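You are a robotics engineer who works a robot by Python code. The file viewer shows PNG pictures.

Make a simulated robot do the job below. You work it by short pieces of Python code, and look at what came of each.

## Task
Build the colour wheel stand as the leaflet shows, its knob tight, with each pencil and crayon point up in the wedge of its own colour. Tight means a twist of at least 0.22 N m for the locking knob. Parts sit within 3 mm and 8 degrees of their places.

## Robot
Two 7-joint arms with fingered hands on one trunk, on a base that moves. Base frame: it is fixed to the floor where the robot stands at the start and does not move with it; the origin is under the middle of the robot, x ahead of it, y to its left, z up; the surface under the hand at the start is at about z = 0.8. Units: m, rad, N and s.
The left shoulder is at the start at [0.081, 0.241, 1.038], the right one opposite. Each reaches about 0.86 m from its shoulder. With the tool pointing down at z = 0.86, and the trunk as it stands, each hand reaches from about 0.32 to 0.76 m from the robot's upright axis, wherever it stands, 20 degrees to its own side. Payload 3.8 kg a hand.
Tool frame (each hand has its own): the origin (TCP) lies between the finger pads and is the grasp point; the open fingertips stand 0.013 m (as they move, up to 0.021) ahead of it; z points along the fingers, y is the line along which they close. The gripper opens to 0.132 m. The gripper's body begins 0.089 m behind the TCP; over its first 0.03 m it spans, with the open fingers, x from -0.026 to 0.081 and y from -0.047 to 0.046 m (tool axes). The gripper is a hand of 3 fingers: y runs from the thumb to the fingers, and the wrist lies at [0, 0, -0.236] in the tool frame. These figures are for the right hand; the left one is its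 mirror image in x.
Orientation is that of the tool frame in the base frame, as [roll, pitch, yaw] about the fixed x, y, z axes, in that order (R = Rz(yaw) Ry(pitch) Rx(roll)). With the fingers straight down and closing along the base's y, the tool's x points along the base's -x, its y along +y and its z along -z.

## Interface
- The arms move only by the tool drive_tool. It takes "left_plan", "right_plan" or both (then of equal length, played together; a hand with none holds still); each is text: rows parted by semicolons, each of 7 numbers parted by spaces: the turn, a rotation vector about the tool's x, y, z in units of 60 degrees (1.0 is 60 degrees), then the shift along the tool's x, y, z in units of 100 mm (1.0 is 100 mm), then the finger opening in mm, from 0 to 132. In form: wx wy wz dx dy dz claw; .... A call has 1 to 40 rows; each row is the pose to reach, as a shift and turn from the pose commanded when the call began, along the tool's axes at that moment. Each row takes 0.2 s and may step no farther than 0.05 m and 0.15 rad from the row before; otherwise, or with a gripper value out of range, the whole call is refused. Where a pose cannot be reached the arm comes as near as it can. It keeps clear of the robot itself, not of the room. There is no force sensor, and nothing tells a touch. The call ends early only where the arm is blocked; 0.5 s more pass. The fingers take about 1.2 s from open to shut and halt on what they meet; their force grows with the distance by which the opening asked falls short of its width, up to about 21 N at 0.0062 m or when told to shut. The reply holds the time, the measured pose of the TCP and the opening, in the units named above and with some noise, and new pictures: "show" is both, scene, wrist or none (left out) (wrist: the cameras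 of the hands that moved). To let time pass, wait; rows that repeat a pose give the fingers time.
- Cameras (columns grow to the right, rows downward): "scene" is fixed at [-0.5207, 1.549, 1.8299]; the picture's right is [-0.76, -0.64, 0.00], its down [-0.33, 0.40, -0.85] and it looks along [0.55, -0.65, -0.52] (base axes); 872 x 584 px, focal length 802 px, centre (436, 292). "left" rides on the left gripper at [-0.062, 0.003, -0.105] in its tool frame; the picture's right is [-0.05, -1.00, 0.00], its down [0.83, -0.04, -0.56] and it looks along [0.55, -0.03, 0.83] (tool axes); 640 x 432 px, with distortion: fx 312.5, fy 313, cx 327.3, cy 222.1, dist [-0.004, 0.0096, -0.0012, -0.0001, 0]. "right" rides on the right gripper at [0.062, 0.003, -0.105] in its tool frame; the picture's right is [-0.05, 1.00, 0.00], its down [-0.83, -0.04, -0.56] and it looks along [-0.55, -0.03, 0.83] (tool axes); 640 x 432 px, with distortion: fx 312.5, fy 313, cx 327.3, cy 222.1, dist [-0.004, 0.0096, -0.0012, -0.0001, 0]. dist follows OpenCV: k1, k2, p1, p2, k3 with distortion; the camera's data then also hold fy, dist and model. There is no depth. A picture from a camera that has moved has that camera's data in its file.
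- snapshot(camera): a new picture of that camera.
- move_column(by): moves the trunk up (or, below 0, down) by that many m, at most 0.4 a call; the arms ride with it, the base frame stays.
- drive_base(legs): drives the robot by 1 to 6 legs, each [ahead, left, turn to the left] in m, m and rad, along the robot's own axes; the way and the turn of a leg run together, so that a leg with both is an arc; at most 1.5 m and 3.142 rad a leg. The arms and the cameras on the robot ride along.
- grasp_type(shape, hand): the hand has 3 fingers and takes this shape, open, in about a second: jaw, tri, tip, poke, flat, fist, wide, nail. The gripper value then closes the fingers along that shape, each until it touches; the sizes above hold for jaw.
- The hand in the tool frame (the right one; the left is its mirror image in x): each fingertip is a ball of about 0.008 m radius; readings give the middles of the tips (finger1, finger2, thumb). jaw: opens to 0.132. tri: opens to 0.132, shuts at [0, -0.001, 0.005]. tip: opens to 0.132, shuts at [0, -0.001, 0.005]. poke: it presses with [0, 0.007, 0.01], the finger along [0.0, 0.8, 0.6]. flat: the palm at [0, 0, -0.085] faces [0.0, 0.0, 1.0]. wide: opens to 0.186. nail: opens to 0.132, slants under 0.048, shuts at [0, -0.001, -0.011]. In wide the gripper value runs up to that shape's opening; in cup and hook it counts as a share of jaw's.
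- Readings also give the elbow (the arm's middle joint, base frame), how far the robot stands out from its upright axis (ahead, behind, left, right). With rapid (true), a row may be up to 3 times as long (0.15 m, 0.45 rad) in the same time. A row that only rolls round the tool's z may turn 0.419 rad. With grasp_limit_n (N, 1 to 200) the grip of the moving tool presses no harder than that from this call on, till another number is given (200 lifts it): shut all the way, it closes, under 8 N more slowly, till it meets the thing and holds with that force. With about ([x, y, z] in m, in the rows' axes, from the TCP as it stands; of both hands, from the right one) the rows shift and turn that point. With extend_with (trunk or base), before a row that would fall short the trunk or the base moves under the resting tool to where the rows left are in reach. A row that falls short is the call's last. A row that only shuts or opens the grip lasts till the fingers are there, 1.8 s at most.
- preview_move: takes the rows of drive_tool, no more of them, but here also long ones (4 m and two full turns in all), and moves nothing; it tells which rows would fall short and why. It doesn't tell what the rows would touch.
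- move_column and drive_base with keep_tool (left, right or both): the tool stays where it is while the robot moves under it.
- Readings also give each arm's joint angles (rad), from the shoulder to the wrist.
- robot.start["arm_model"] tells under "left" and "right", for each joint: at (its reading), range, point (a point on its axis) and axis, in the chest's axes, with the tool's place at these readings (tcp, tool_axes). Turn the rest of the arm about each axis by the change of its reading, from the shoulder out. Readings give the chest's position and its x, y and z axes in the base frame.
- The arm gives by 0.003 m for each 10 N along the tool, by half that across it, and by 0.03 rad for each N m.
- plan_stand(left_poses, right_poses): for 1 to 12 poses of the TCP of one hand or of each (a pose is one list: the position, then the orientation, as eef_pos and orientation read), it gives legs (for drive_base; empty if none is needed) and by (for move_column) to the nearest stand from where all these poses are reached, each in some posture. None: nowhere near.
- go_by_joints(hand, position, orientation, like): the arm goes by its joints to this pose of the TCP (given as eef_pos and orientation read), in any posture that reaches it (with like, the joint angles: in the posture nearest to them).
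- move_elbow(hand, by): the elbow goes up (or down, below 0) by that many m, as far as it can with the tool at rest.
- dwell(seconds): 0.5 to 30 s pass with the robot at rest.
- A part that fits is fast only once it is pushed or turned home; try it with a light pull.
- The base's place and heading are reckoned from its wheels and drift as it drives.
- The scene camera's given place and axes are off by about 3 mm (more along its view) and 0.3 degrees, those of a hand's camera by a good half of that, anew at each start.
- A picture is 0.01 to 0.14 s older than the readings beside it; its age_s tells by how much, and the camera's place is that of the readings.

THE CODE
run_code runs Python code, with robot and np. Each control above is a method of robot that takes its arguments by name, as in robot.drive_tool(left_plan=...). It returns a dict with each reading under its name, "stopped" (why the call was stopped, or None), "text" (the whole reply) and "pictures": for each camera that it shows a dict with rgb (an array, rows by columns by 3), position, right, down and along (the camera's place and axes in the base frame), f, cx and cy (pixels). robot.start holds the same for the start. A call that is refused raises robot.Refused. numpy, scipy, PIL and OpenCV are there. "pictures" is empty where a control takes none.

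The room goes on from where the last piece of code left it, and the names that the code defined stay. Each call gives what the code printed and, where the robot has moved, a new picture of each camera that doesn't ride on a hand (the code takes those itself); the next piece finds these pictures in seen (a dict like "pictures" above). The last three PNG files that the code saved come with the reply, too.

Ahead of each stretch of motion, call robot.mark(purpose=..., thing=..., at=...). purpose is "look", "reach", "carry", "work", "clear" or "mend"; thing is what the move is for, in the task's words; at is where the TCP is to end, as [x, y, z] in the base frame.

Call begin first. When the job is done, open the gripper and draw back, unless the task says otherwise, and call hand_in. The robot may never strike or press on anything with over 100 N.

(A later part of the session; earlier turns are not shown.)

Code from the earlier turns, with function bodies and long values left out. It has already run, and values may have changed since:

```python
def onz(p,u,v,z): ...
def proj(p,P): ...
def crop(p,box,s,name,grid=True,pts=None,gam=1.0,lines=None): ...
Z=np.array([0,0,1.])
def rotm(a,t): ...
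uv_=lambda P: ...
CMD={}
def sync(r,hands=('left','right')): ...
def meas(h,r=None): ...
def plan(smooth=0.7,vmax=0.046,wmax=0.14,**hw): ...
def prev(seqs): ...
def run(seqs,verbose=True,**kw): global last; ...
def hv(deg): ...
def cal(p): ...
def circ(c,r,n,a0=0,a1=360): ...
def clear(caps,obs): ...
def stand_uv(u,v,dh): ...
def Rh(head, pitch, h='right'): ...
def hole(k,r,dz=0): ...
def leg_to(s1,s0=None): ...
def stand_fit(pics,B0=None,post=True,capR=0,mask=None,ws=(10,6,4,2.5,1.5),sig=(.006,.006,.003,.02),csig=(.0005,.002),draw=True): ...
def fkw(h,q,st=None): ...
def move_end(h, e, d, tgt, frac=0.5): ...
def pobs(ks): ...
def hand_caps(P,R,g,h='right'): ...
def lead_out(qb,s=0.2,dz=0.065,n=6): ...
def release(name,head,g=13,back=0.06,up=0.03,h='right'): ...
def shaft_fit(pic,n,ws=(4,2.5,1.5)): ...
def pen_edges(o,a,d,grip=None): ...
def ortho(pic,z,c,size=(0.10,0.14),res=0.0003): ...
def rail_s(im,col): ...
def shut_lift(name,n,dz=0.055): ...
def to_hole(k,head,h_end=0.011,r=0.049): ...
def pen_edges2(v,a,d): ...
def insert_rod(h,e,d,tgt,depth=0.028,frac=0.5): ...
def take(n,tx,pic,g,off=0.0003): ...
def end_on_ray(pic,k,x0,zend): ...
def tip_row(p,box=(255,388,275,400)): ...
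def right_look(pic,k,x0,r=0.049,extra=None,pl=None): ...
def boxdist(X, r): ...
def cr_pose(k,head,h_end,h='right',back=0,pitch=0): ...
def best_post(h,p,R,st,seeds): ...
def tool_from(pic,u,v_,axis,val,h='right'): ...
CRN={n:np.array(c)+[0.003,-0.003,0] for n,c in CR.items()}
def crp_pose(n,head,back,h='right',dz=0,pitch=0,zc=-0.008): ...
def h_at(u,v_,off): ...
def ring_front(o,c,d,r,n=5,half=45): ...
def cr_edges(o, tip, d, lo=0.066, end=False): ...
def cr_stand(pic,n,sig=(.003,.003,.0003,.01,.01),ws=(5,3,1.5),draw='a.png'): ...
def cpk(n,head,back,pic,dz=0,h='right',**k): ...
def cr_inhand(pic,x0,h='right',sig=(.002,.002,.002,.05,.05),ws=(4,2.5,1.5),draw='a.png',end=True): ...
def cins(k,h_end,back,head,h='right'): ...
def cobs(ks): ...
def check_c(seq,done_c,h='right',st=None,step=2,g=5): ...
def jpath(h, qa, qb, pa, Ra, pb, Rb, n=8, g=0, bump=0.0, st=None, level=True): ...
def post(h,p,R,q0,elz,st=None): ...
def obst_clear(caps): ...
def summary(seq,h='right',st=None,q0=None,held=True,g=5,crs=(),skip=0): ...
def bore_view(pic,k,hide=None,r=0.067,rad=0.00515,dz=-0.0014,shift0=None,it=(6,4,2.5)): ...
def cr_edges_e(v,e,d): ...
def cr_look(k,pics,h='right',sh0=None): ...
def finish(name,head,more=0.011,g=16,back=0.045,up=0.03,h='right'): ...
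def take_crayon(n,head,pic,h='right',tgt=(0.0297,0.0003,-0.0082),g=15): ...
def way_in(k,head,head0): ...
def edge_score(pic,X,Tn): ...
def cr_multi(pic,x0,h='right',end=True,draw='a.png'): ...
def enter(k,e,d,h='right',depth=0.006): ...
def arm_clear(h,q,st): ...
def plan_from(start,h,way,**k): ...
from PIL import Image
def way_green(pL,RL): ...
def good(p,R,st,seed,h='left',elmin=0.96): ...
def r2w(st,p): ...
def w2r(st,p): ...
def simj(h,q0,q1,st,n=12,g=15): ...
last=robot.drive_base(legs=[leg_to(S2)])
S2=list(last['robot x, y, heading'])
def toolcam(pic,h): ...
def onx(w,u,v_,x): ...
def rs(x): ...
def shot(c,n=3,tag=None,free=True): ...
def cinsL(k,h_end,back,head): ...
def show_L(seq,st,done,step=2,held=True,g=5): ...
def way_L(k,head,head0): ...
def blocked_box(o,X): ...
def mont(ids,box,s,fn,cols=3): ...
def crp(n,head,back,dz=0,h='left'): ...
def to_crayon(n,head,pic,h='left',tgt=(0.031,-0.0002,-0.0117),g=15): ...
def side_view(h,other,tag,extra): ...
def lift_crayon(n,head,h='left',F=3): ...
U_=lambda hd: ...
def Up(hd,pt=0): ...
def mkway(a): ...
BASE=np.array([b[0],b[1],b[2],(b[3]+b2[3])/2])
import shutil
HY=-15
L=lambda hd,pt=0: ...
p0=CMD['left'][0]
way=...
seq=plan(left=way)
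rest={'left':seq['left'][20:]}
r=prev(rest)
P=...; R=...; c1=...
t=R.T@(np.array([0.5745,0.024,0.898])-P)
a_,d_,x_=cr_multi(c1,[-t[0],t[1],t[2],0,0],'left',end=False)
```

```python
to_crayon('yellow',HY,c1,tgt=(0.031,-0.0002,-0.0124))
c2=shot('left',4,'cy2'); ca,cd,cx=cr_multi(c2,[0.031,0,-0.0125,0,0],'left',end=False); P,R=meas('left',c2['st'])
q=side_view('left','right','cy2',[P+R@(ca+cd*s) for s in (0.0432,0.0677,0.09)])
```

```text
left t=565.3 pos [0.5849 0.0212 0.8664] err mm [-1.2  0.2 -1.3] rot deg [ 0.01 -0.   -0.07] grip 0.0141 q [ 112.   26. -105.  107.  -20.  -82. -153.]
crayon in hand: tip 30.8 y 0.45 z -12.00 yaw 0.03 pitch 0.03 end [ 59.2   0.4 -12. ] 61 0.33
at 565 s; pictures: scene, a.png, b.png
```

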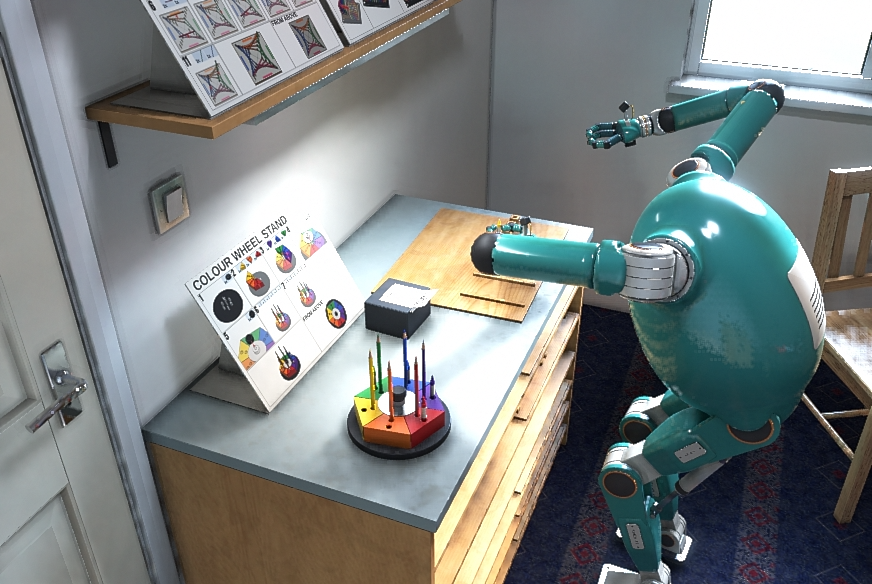

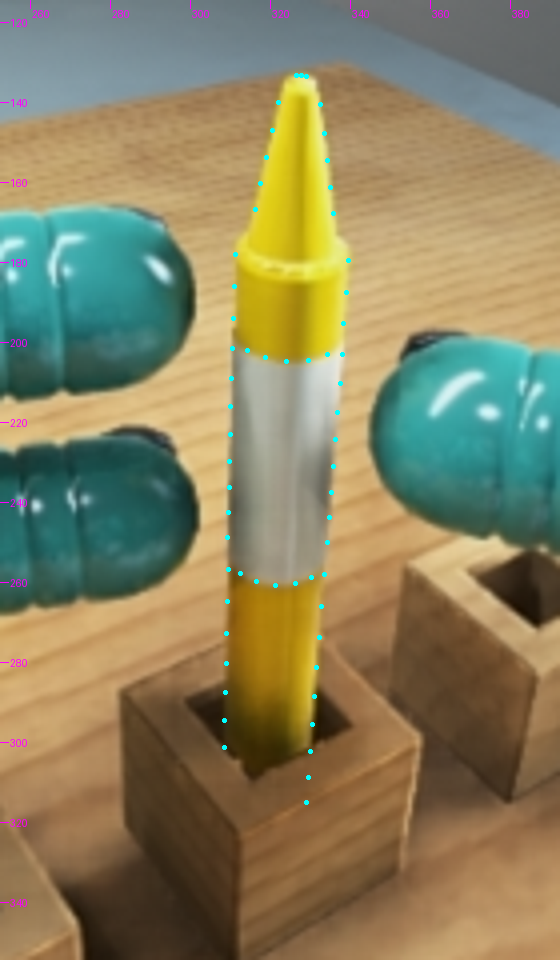

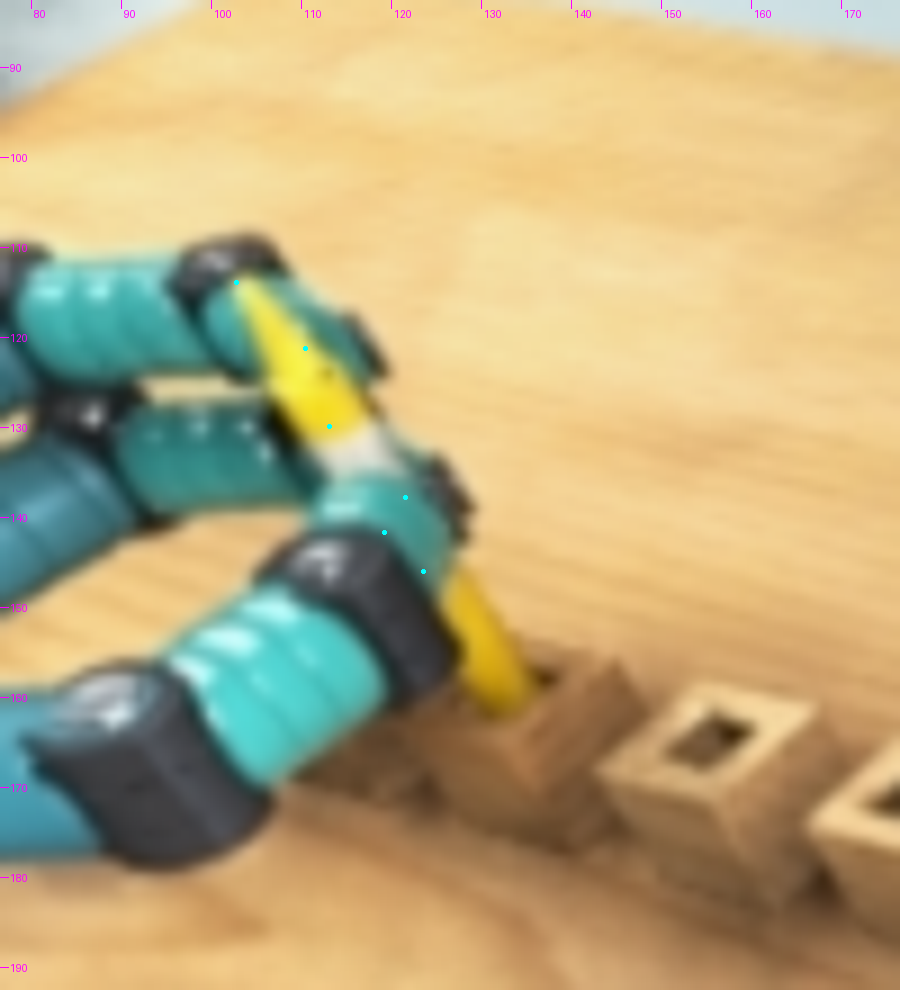

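```python
p0,R0_,_=CMD['left']; pG=p0+hv(HY)*0.0011
robot.mark(purpose='carry',thing='yellow crayon',at=[float(x) for x in hole(1,0.067,0.044)])
run({'left':[(pG,R0_,15),(pG,R0_,0),(pG,R0_,0)]+[(pG+Z*z,R0_,0) for z in (0.004,0.013,0.024,0.034,0.042)]},grasp_limit_n=3)
pc=shot('left',4,'cyellow'); ca,cd,cx=cr_multi(pc,[0.030,0,-0.013,0,0],'left')
```

```text
left t=567.5 pos [0.5877 0.0212 0.9092] err mm [ 0.6  0.5 -0.5] rot deg [-0.    0.01 -0.07] grip 0.0058 q [ 118.   29. -102.  111.  -14.  -81. -154.]
crayon in hand: tip 30.7 y 0.42 z -13.96 yaw 0.35 pitch -0.99 end [ 59.3   0.1 -15. ] 58 0.37
at 568 s; pictures: scene, a.png
```

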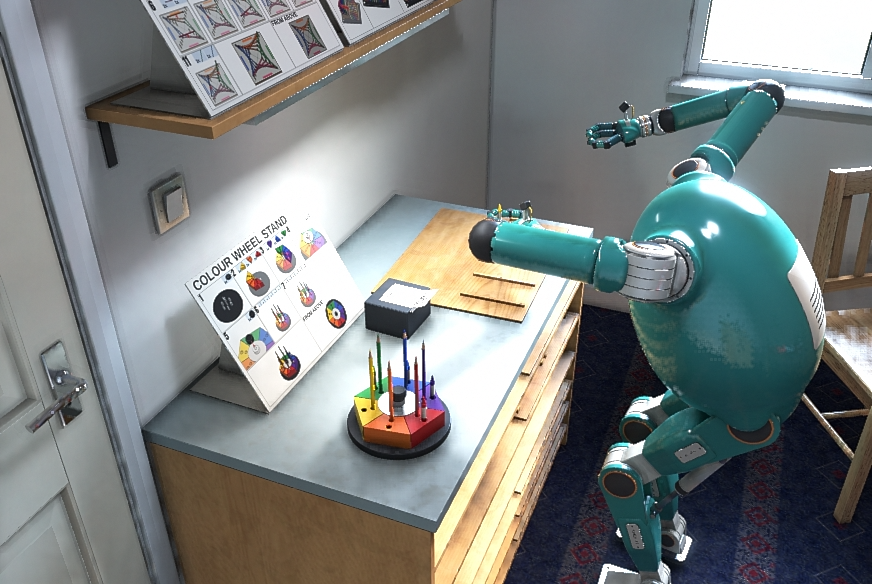

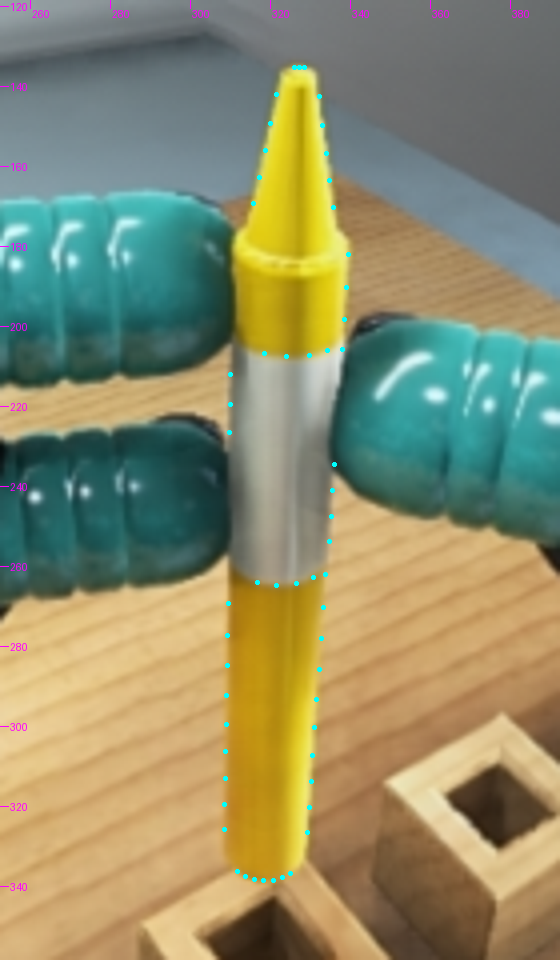

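```python
REM=[]; HI=-110
S3=stand_uv(0.02,0.72,-12); dH=np.degrees(S2[2]-S3[2]); print(leg_to(S3),dH)
pT,RT=cinsL(1,0.175,0.035,HI); pT2=r2w(S2,w2r(S3,pT)); RT2=rotm(Z,np.radians(dH))@RT; print(pT,pT2)
pL,RL,_=CMD['left']
way=[(pL+Z*0.045,Up(-20,-3),0,0.03),(np.array([0.575,0.10,0.975]),Up(-45,-8),0),(np.array([0.545,0.14,1.0]),Up(-72,-6),0),(pT2,RT2,0)]
seq=plan(left=way,wmax=0.11); out=show_L(seq,S2,[0,3,4,5],step=2); r=prev(seq)
q=out[-1][0]
# clearance of the left and right arms during the drive
qR=np.array(last['right_joint angles'])
for s in np.linspace(0,1,9):
    st=list(np.array(S2)+(np.array(S3)-S2)*s); t,R_,P_=fkw('left',q,st); w=t-R_[:,2]*0.236
    caps=hand_caps(t,R_,5,'left')+[(P_[3],w,0.045),(t+R_@ca,t+R_@(ca+cd*0.09),0.005),(t+R_@[0.024,0,-0.11],t+R_@[0.024,0,-0.16],0.025)]
    tr,Rr,Pr=fkw('right',qR,st); cr_=hand_caps(tr,Rr,15,'right')
    print(t.round(2),'pencils %.3f'%clear(caps,pobs(range(6)))[0],'leaf %.3f'%boxdist(np.array([w,t]),np.array([0.045,0.03]))[1],'| right',uv_(tr).round(2),'box %.3f'%obst_clear(cr_))
```

```text
[-0.08757202086494605, 0.6915718857664838, -0.16349754964430052] 9.367719555349074
[0.3401 0.775  1.0863] [0.5255 0.1962 1.0863]
rows 17 min|q6| 23 margin 0.27 err 0.0000 min elbow 1.02 end [ 133.   57. -114.   66. -148.  -87.  -17.] box 0.028 crayons 9.000
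0 [0.587 0.021 0.916] [ 125.   27. -109.  111.  -12.  -83. -146.] el [0.36 0.33 1.08] m 0.40 pencils 0.285 leaf 9.000
2 [0.586 0.029 0.952] [ 129.   33. -112.  115.  -18.  -77. -142.] el [0.35 0.36 1.11] m 0.51 pencils 0.268 leaf 9.000
4 [0.58  0.065 0.966] [ 121.   48. -106.  117.  -37.  -58. -139.] el [0.32 0.44 1.09] m 0.47 pencils 0.180 leaf 9.000
6 [0.573 0.099 0.976] [ 106.   59.  -90.  114.  -63.  -33. -125.] el [0.27 0.51 1.04] m 0.50 pencils 0.105 leaf 9.000
8 [0.56  0.12  0.987] [ 103.   65.  -85.  108. -108.  -25.  -78.] el [0.24 0.53 1.04] m 0.60 pencils 0.089 leaf 9.000
10 [0.547 0.139 1.002] [ 119.   65. -104.  100. -127.  -43.  -52.] el [0.25 0.52 1.1 ] m 0.64 pencils 0.127 leaf 9.000
12 [0.537 0.162 1.033] [ 128.   63. -113.   88. -138.  -61.  -34.] el [0.26 0.5  1.14] m 0.45 pencils 0.161 leaf 9.000
14 [0.529 0.185 1.069] [ 132.   59. -116.   74. -146.  -79.  -22.] el [0.27 0.48 1.15] m 0.32 pencils 0.183 leaf 9.000
15 [0.526 0.193 1.082] [ 133.   58. -115.   68. -148.  -85.  -18.] el [0.28 0.47 1.15] m 0.29 pencils 0.190 leaf 9.000
16 [0.526 0.196 1.086] [ 133.   57. -114.   66. -148.  -87.  -17.] el [0.28 0.47 1.15] m 0.27 pencils 0.191 leaf 9.000
rows 17 | every row is in reach
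left fingertips at the last pose, as now bent (base frame): [[0.538, 0.204, 1.098], [0.538, 0.205, 1.074], [0.516, 0.21, 1.086]]
[0.53 0.2  1.09] pencils 0.191 leaf 0.157 | right [ 0.43 -0.52  1.  ] box 0.705
[0.5  0.27 1.09] pencils 0.136 leaf 0.154 | right [ 0.42 -0.44  1.  ] box 0.634
[0.48 0.34 1.09] pencils 0.096 leaf 0.150 | right [ 0.41 -0.36  1.  ] box 0.564
[0.46 0.41 1.09] pencils 0.080 leaf 0.147 | right [ 0.4  -0.28  1.  ] box 0.497
[0.43 0.49 1.09] pencils 0.079 leaf 0.144 | right [ 0.38 -0.2   1.  ] box 0.430
[0.41 0.56 1.09] pencils 0.090 leaf 0.141 | right [ 0.37 -0.12  1.  ] box 0.368
[0.39 0.63 1.09] pencils 0.067 leaf 0.138 | right [ 0.36 -0.04  1.  ] box 0.315
[0.36 0.7  1.09] pencils 0.035 leaf 0.274 | right [0.35 0.04 1.  ] box 0.275
[0.34 0.78 1.09] pencils 0.052 leaf 0.275 | right [0.34 0.12 1.  ] box 0.250
at 568 s; pictures: scene
```

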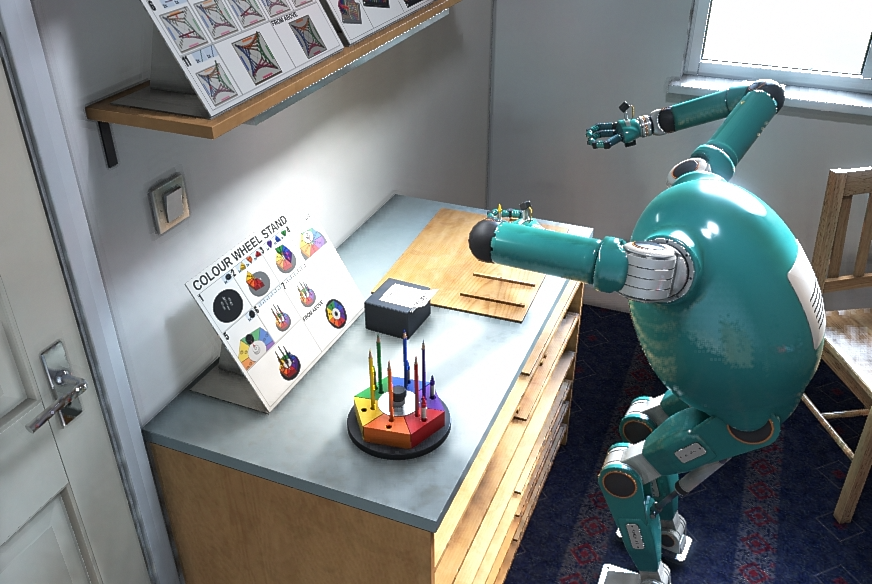

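```python
pT,RT=cinsL(1,0.19,0.035,HI); pT2=r2w(S2,w2r(S3,pT))
way=[(pL+Z*0.05,Up(-20,-3),0,0.03),(np.array([0.578,0.095,0.985]),Up(-45,-9),0),(np.array([0.548,0.135,1.02]),Up(-72,-7),0),(pT2,RT2,0)]
seq=plan(left=way,wmax=0.11); out=summary(seq,'left',st=S2); r=prev(seq)
if 'every row' in r['text']:
    run(seq,grasp_limit_n=3); print(last['left_elbow']); pw=shot('left',4,'yway'); ca,cd,cx=cr_multi(pw,cx,'left')
```

```text
rows 17 min|q6| 23 margin 0.27 err 0.0000 min elbow 1.03 end [ 134.   57. -114.   66. -148.  -88.  -15.] box 0.042 crayons 9.000
rows 17 | every row is in reach
left fingertips at the last pose, as now bent (base frame): [[0.538, 0.204, 1.113], [0.538, 0.205, 1.089], [0.516, 0.21, 1.101]]
left t=571.3 pos [0.5252 0.1951 1.1008] err mm [-0.3 -1.1 -0.5] rot deg [-0.15  0.08 -0.15] grip 0.0059 q [ 136.   57. -117.   66. -146.  -89.  -16.]
[0.2805, 0.4642, 1.1642]
crayon in hand: tip 31.0 y 0.49 z -14.12 yaw -0.79 pitch 3.08 end [ 58.9   1.3 -11. ] 57 0.4
at 571 s; pictures: scene, a.png
```

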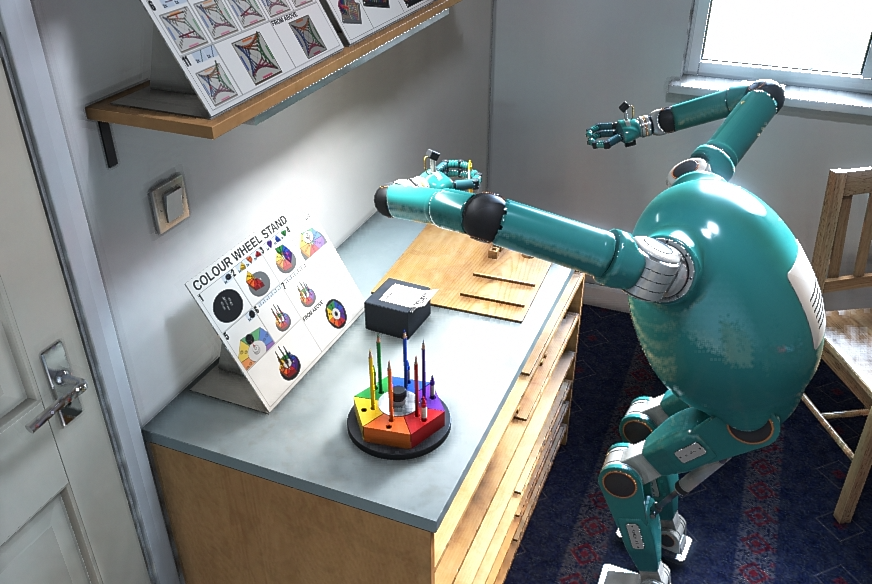

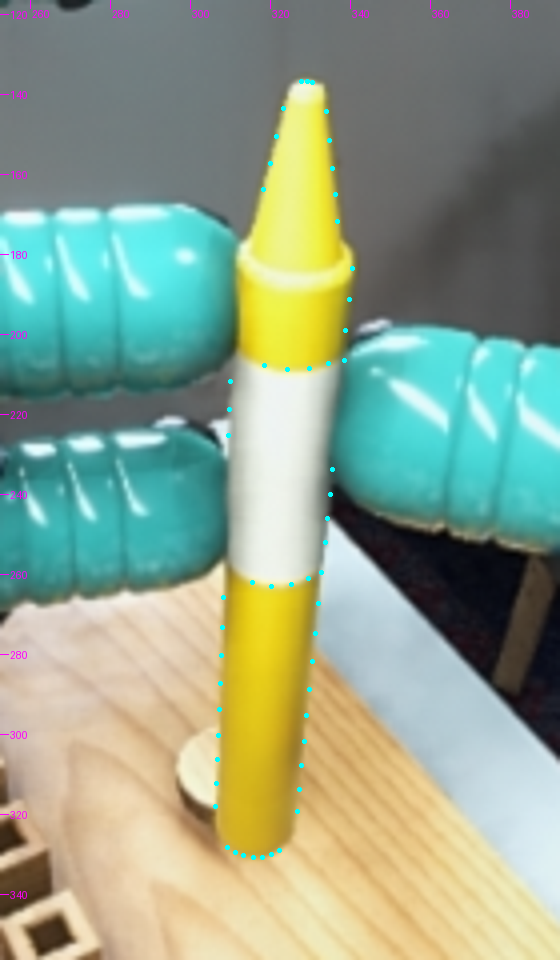

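```python
last=robot.drive_base(legs=[leg_to(S3)]); print(last['stopped'],last['robot x, y, heading'],S3); sync(last)
S3=list(last['robot x, y, heading'])
pw=shot('left',4,'yway2'); Image.fromarray(pw['rgb']).save('b.png'); ca,cd,cx=cr_multi(pw,cx,'left'); print(last['left_grip_width'],last['left_eef_pos'])
```

```text
None [-0.1953, 0.691, 0.083] [np.float64(-0.19501469334594998), np.float64(0.69337527312357), np.float64(0.09250245035569948)]
crayon in hand: tip 29.3 y 0.41 z -11.59 yaw 0.05 pitch 0.34 end [ 60.7   0.4 -11.2] 60 0.5
0.0056 [0.3431 0.767  1.1016]
at 578 s; pictures: scene, b.png, a.png
```

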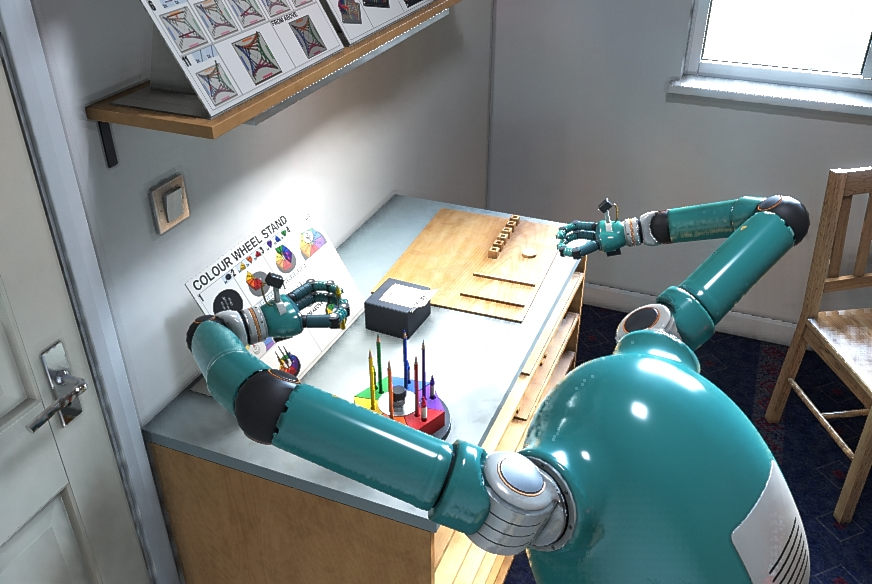

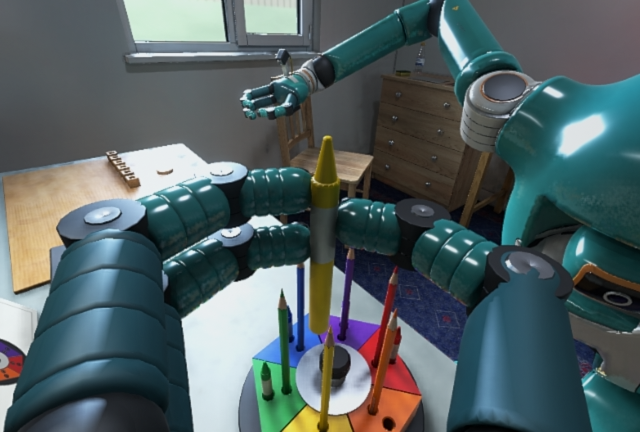

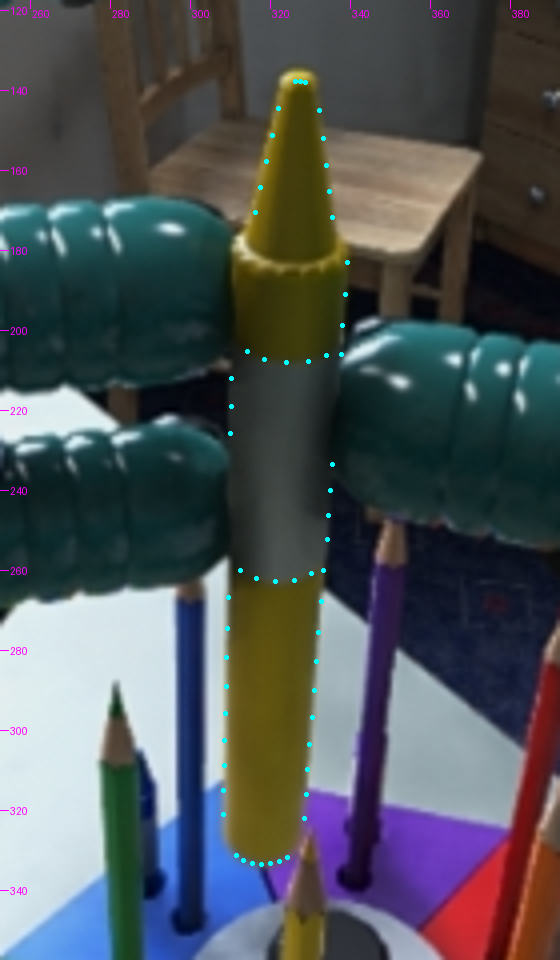

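```python
ca,cd,cx=cr_inhand(pw,[0.0312,0.0004,-0.0138,0,0.03],'left',ws=(1.5,1.5),draw='b.png')
B0=np.array(BASE); B0[2]=0.8165
b=stand_fit([pw],B0,post=False,capR=0.039,sig=(.008,.008,.002,.01),ws=(12,8,5,3,1.5))
```

```text
crayon in hand: tip 31.1 y 0.57 z -14.04 yaw 0.26 pitch 1.51 end [ 58.9   0.3 -12.5] 60 0.49
stand [0.2987 0.6999 0.817 ] yaw -2.75 157 0.77 0.36 cam [[-0.     -0.     -0.      0.0001 -0.     -0.0001]]
at 578 s; pictures: b.png, a.png
```

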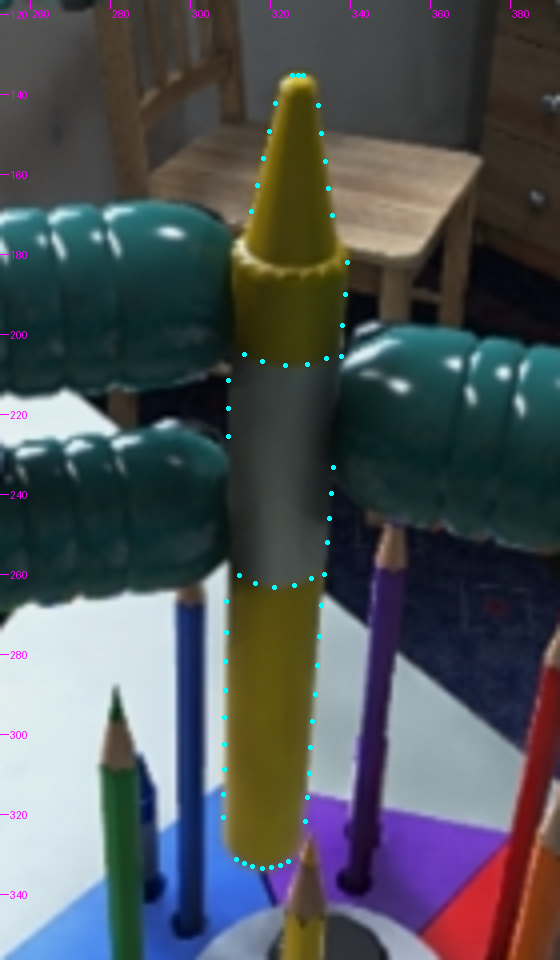

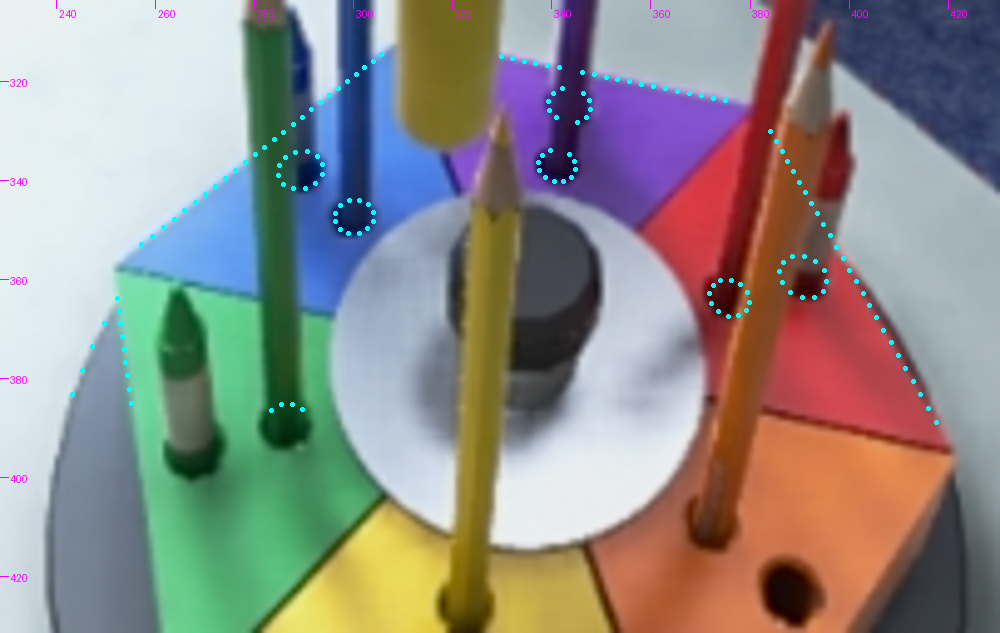

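```python
BASE=np.array([0.2987,0.6999,0.8165,np.radians(-2.85)])
seq=plan(left=[(*cinsL(1,0.13,0.035,HI),0,0.035),(*cinsL(1,0.05,0.022,HI),0,0.035),(*cinsL(1,0.013,0.004,HI),0,0.018)])
out=show_L(seq,S3,[0,3,4,5],step=2); r=prev(seq)
if 'every row' in r['text']:
    run(seq,grasp_limit_n=3); print(last['left_elbow'])
    pr_=shot('left',4,'yhover'); ca,cd,cx=cr_inhand(pr_,cx,'left',ws=(2,1.5),draw='b.png'); Image.fromarray(pr_['rgb']).save('c.png')
```

```text
rows 9 min|q6| 84 margin 0.25 err 0.0000 min elbow 1.08 end [ 121.   49. -121.   66. -148.  -84.  -34.] box 0.296 crayons 9.000
0 [0.343 0.768 1.094] [ 133.   57. -115.   65. -148.  -88.  -16.] el [0.15 1.08 1.16] m 0.28 pencils 0.050 leaf 0.278
2 [0.341 0.773 1.042] [ 130.   56. -117.   67. -150.  -87.  -21.] el [0.15 1.08 1.14] m 0.25 pencils 0.039 leaf 0.252
4 [0.338 0.766 0.979] [ 125.   53. -119.   67. -150.  -86.  -28.] el [0.16 1.07 1.11] m 0.25 pencils 0.027 leaf 0.226
6 [0.333 0.753 0.939] [ 122.   50. -120.   66. -149.  -84.  -33.] el [0.17 1.06 1.09] m 0.26 pencils 0.014 leaf 0.213
7 [0.332 0.749 0.928] [ 121.   50. -120.   66. -148.  -84.  -34.] el [0.17 1.06 1.09] m 0.27 pencils 0.009 leaf 0.211
8 [0.331 0.747 0.925] [ 121.   49. -121.   66. -148.  -84.  -34.] el [0.17 1.06 1.08] m 0.27 pencils 0.007 leaf 0.210
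rows 9 | every row is in reach
left fingertips at the last pose, as now bent (base frame): [[0.345, 0.753, 0.937], [0.345, 0.753, 0.913], [0.324, 0.762, 0.925]]
left t=580.2 pos [0.3305 0.7475 0.9256] err mm [-0.6  0.5  1.1] rot deg [-0.28  0.09 -0.18] grip 0.0056 q [ 121.   51. -119.   68. -149.  -83.  -34.]
[0.172, 1.0645, 1.0836]
crayon in hand: tip 31.5 y 0.41 z -14.60 yaw 1.84 pitch -0.73 end [ 58.5  -1.5 -15.3] 52 0.76
at 580 s; pictures: scene, b.png, c.png
```

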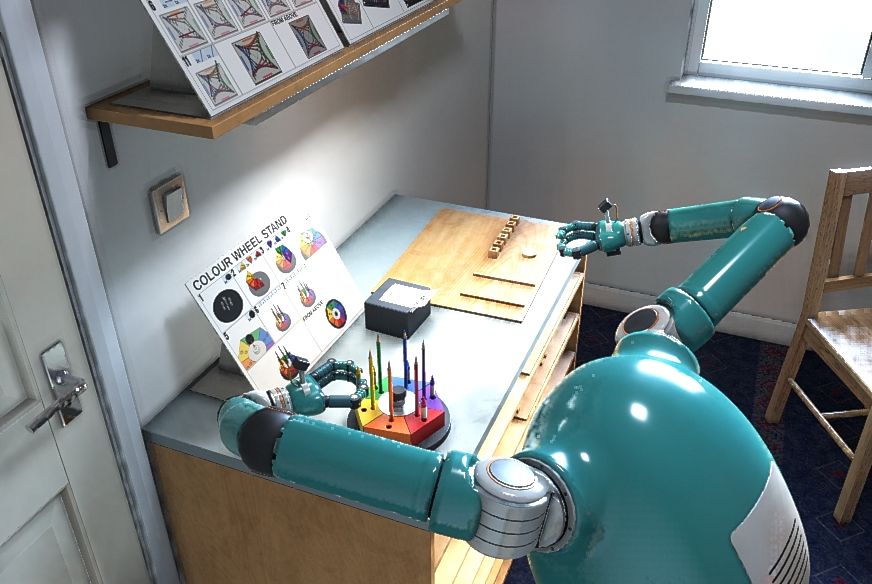

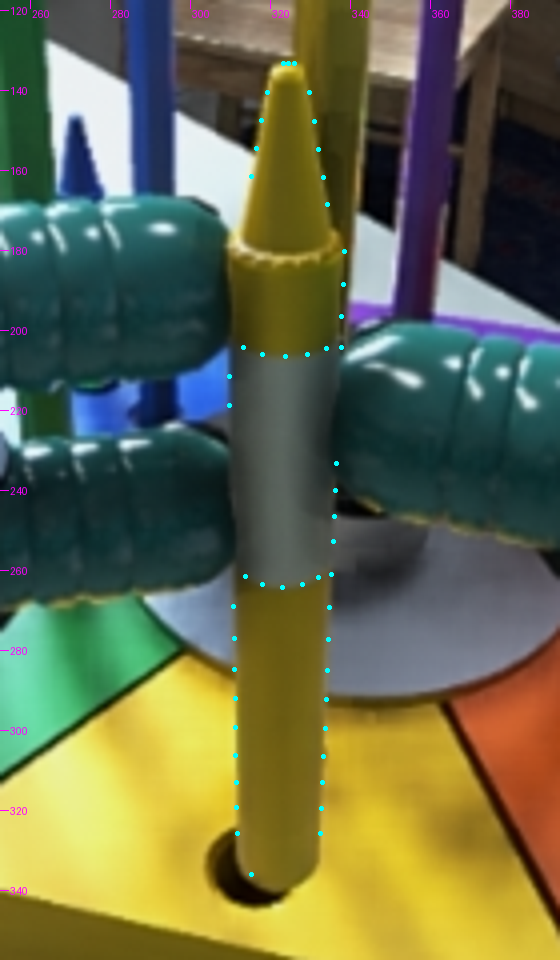

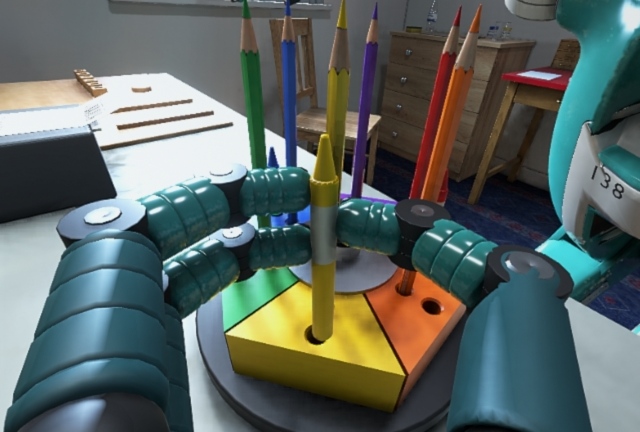

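```python
ca,cd,cx=cr_multi(pr_,[0.031,0.0004,-0.014,0.03,-0.04],'left',draw='b.png')
b=stand_fit([pr_],BASE,post=False,capR=0.039,sig=(.004,.004,.003,.003),csig=(.0002,.0005),ws=(6,4,2.5,1.5),draw=True); shutil.copy('a.png','c.png')
e,d=cr_look(1,[pr_],'left',sh0=[np.zeros(3)])[:2]; os_=None
```

```text
crayon in hand: tip 31.1 y 0.42 z -14.13 yaw 1.82 pitch -1.95 end [ 58.8  -1.5 -16.1] 57 0.53
stand [0.2978 0.6986 0.8141] yaw -2.63 78 0.6 0.14 cam [[ 0.  0.  0. -0. -0. -0.]]
predicted [ 0.77  9.3  12.66] [ 0.31 -3.6 ] cam height [0.9881]
end-hole mm [ 0.76  9.31 12.68] lean deg [ 0.34 -3.56] 72 0.58 | shifts [array([-0.4, -1.1,  0.8])] [(18, 0.35, 1.33)]
at 580 s; pictures: c.png, t.png, a.png
```

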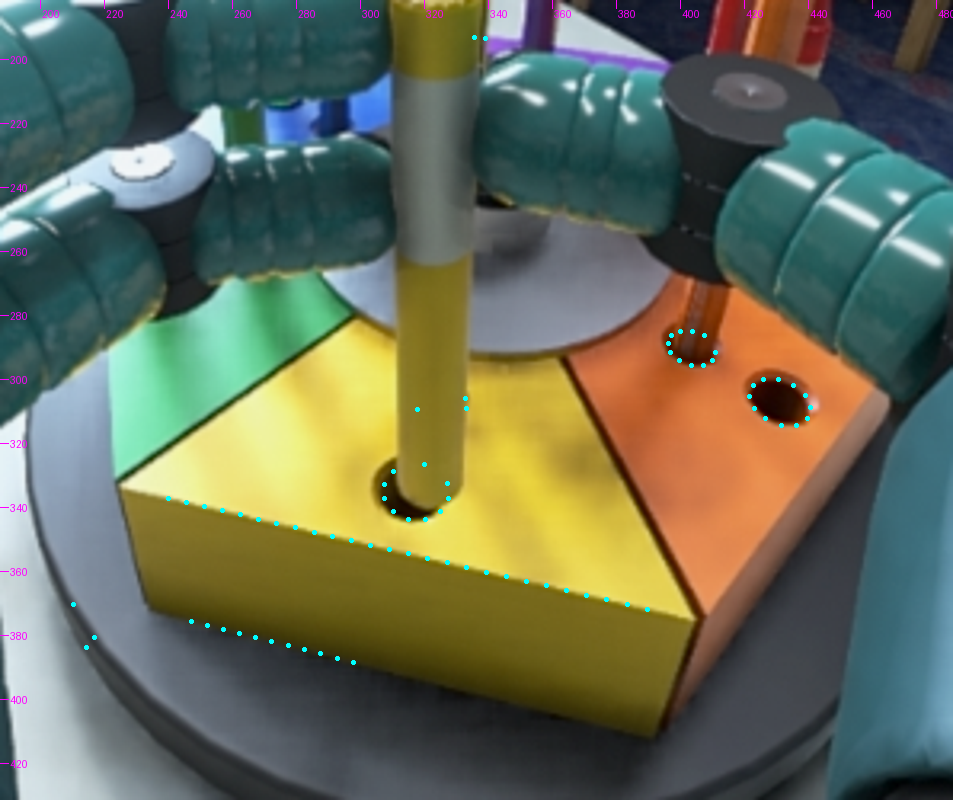

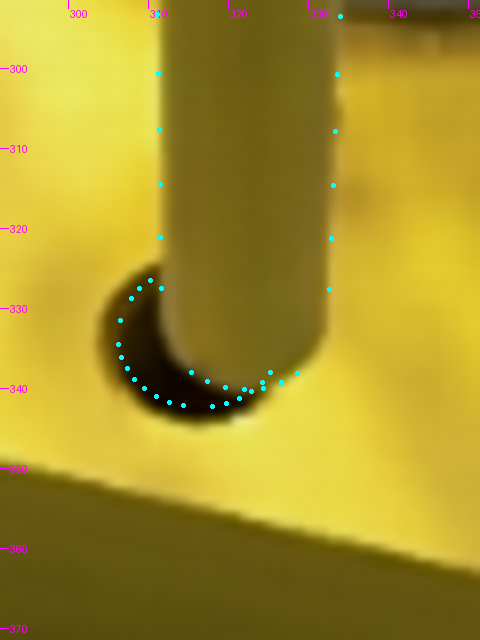

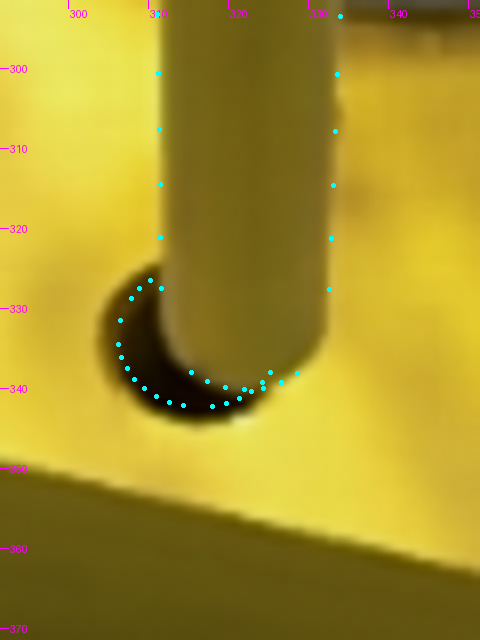

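```python
BASE=b.copy(); P,R=meas('left',pr_['st']); e,d=P+R@ca,R@cd; H=hole(1,0.067); print(((e-H)*1e3).round(2))
p1_,R1_=move_end('left',e,d,H,0.7)
run({'left':[(p1_+Z*0.010-hv(HI)*0.004,R1_,0),(p1_+Z*0.006-hv(HI)*0.001,R1_,0),(p1_+Z*0.0045,R1_,0)]})
pr_=shot('left',4,'yh2'); ca,cd,cx=cr_multi(pr_,cx,'left',draw='b.png')
b=stand_fit([pr_],BASE,post=False,capR=0.039,sig=(.003,.003,.001,.002),csig=(.0002,.0005),ws=(4,2.5,1.5),draw=True)
P,R=meas('left',pr_['st']); BASE=b.copy(); e,d=P+R@ca,R@cd; H=hole(1,0.067); print(((e-H)*1e3).round(2),np.degrees(d[:2]).round(1))
v=cal(pr_); crop(pr_,(295,305,345,355),14,'c.png',pts=proj(v,np.vstack([circ(H,0.0063,24)[0],circ(e,0.0046,24)[0]])))
```

```text
[ 1.46  9.39 15.86]
left t=581.2 pos [0.3296 0.7399 0.9135] err mm [ 0.2 -0.2 -0.3] rot deg [ 0.12  0.05 -0.14] grip 0.0055 q [ 119.   49. -118.   67. -149.  -83.  -36.]
crayon in hand: tip 29.4 y 0.50 z -12.57 yaw 1.21 pitch -5.55 end [ 60.3  -0.8 -18.4] 55 0.66
stand [0.2973 0.6979 0.814 ] yaw -2.60 65 0.68 0.2 cam [[ 0.      0.      0.     -0.0001 -0.     -0.    ]]
[2.51 2.35 2.49] [-1.7 -4.5]
at 581 s; pictures: scene, b.png, a.png, c.png
```

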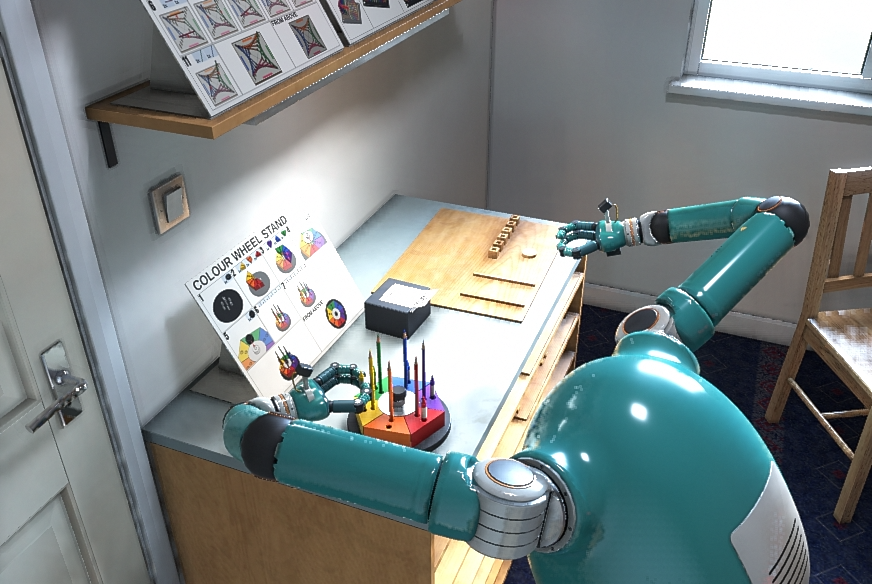

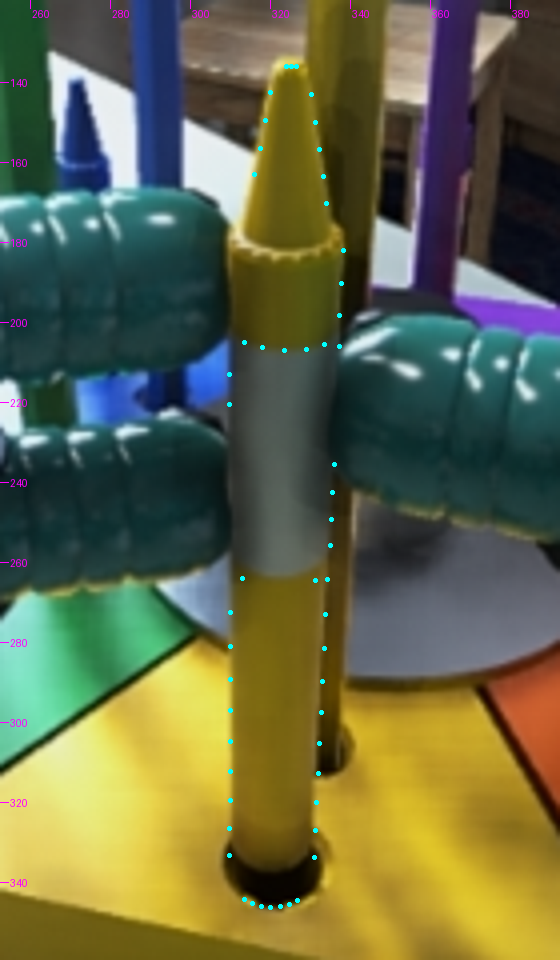

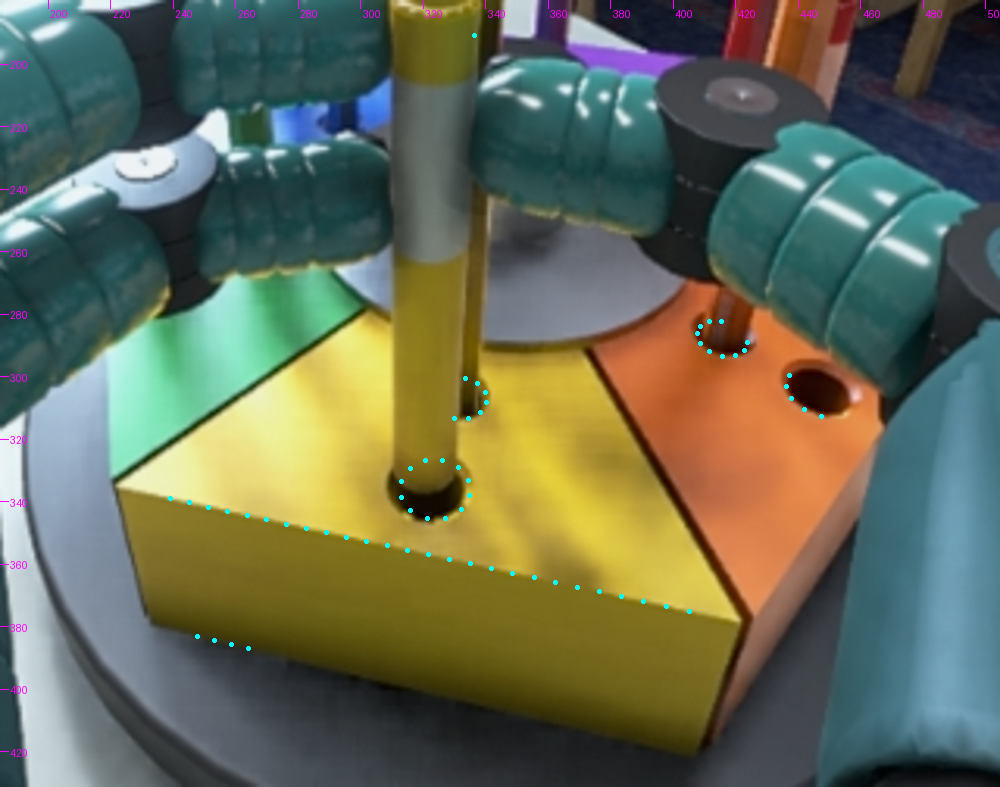

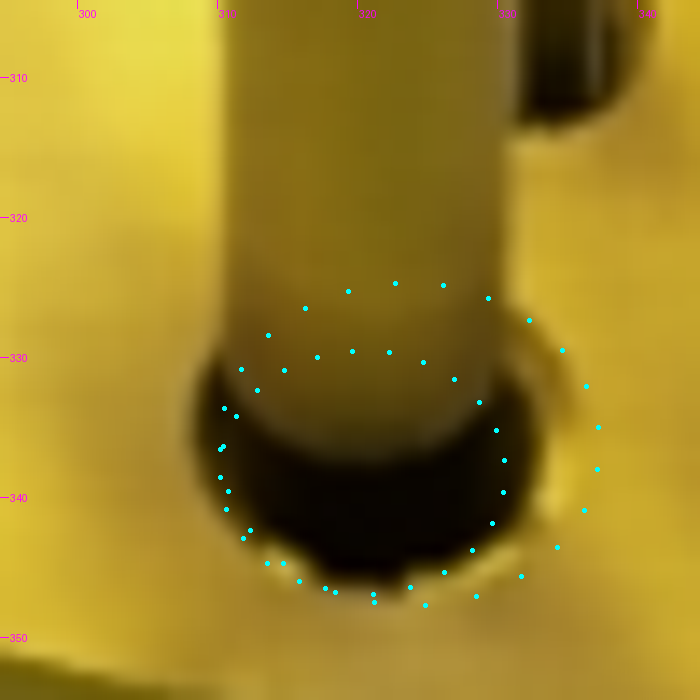

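```python
ca,cd,cx=cr_inhand(pr_,[0.0311,0.0005,-0.0141,0.02,-0.005],'left',ws=(1.5,1.5),draw='b.png')
e,d=P+R@ca,R@cd; Hh=onz(v,321.7,336.0,H[2]+0.0005); print(((e-Hh)*1e3).round(2),np.degrees(d[:2]).round(1),((Hh-H)*1e3).round(1))
crop(pr_,(295,305,345,355),14,'c.png',pts=proj(v,np.vstack([circ(Hh,0.0063,24)[0],circ(e,0.0046,24)[0]])))
```

```text
crayon in hand: tip 31.3 y 0.57 z -14.09 yaw 1.22 pitch -0.54 end [ 58.7  -0.7 -14.6] 58 0.4
[ 0.2  -1.33  3.62] [0.  0.2] [1.1 0.1 0.5]
at 581 s; pictures: b.png, c.png
```

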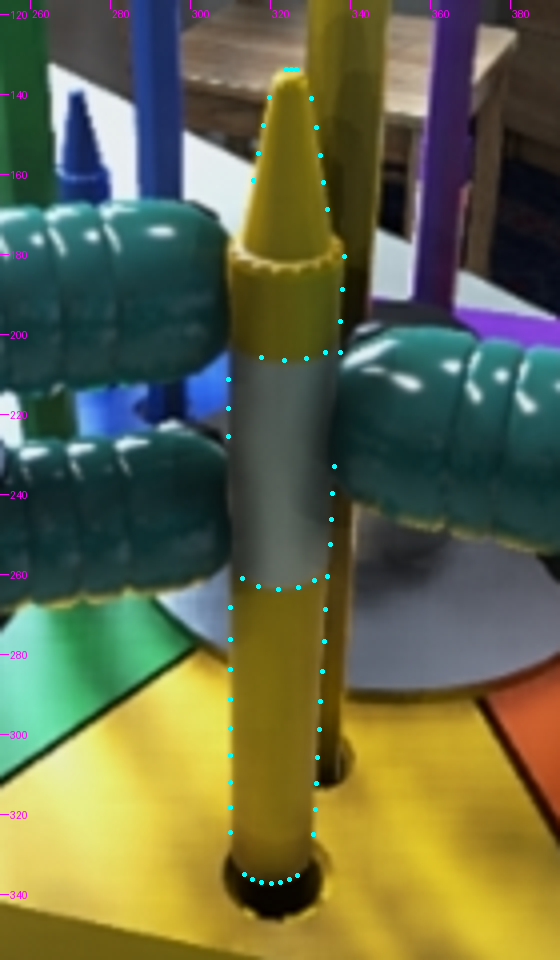

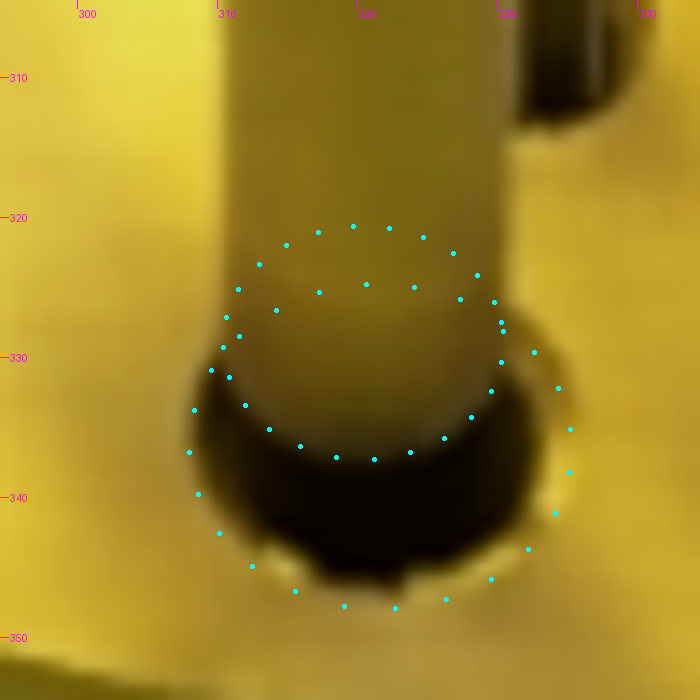

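```python
e=hole(1,0.067)+np.array([0.3,-1.1,4.0])*1e-3
res=enter(1,e,d,'left')
```

```text
left t=582.5 pos [0.3294 0.7403 0.9047] err mm [ 0.3 -0.8  0.9] rot deg [0.02 0.1  0.08] grip 0.0048 q [ 118.   48. -118.   66. -149.  -83.  -37.]
before: tip 31.3
crayon in hand: tip 32.6 y 0.76 z -18.55 yaw 2.60 pitch -0.82 end [ 57.3  -1.8 -19.4] 49 0.89
at 582 s; pictures: scene, a.png
```

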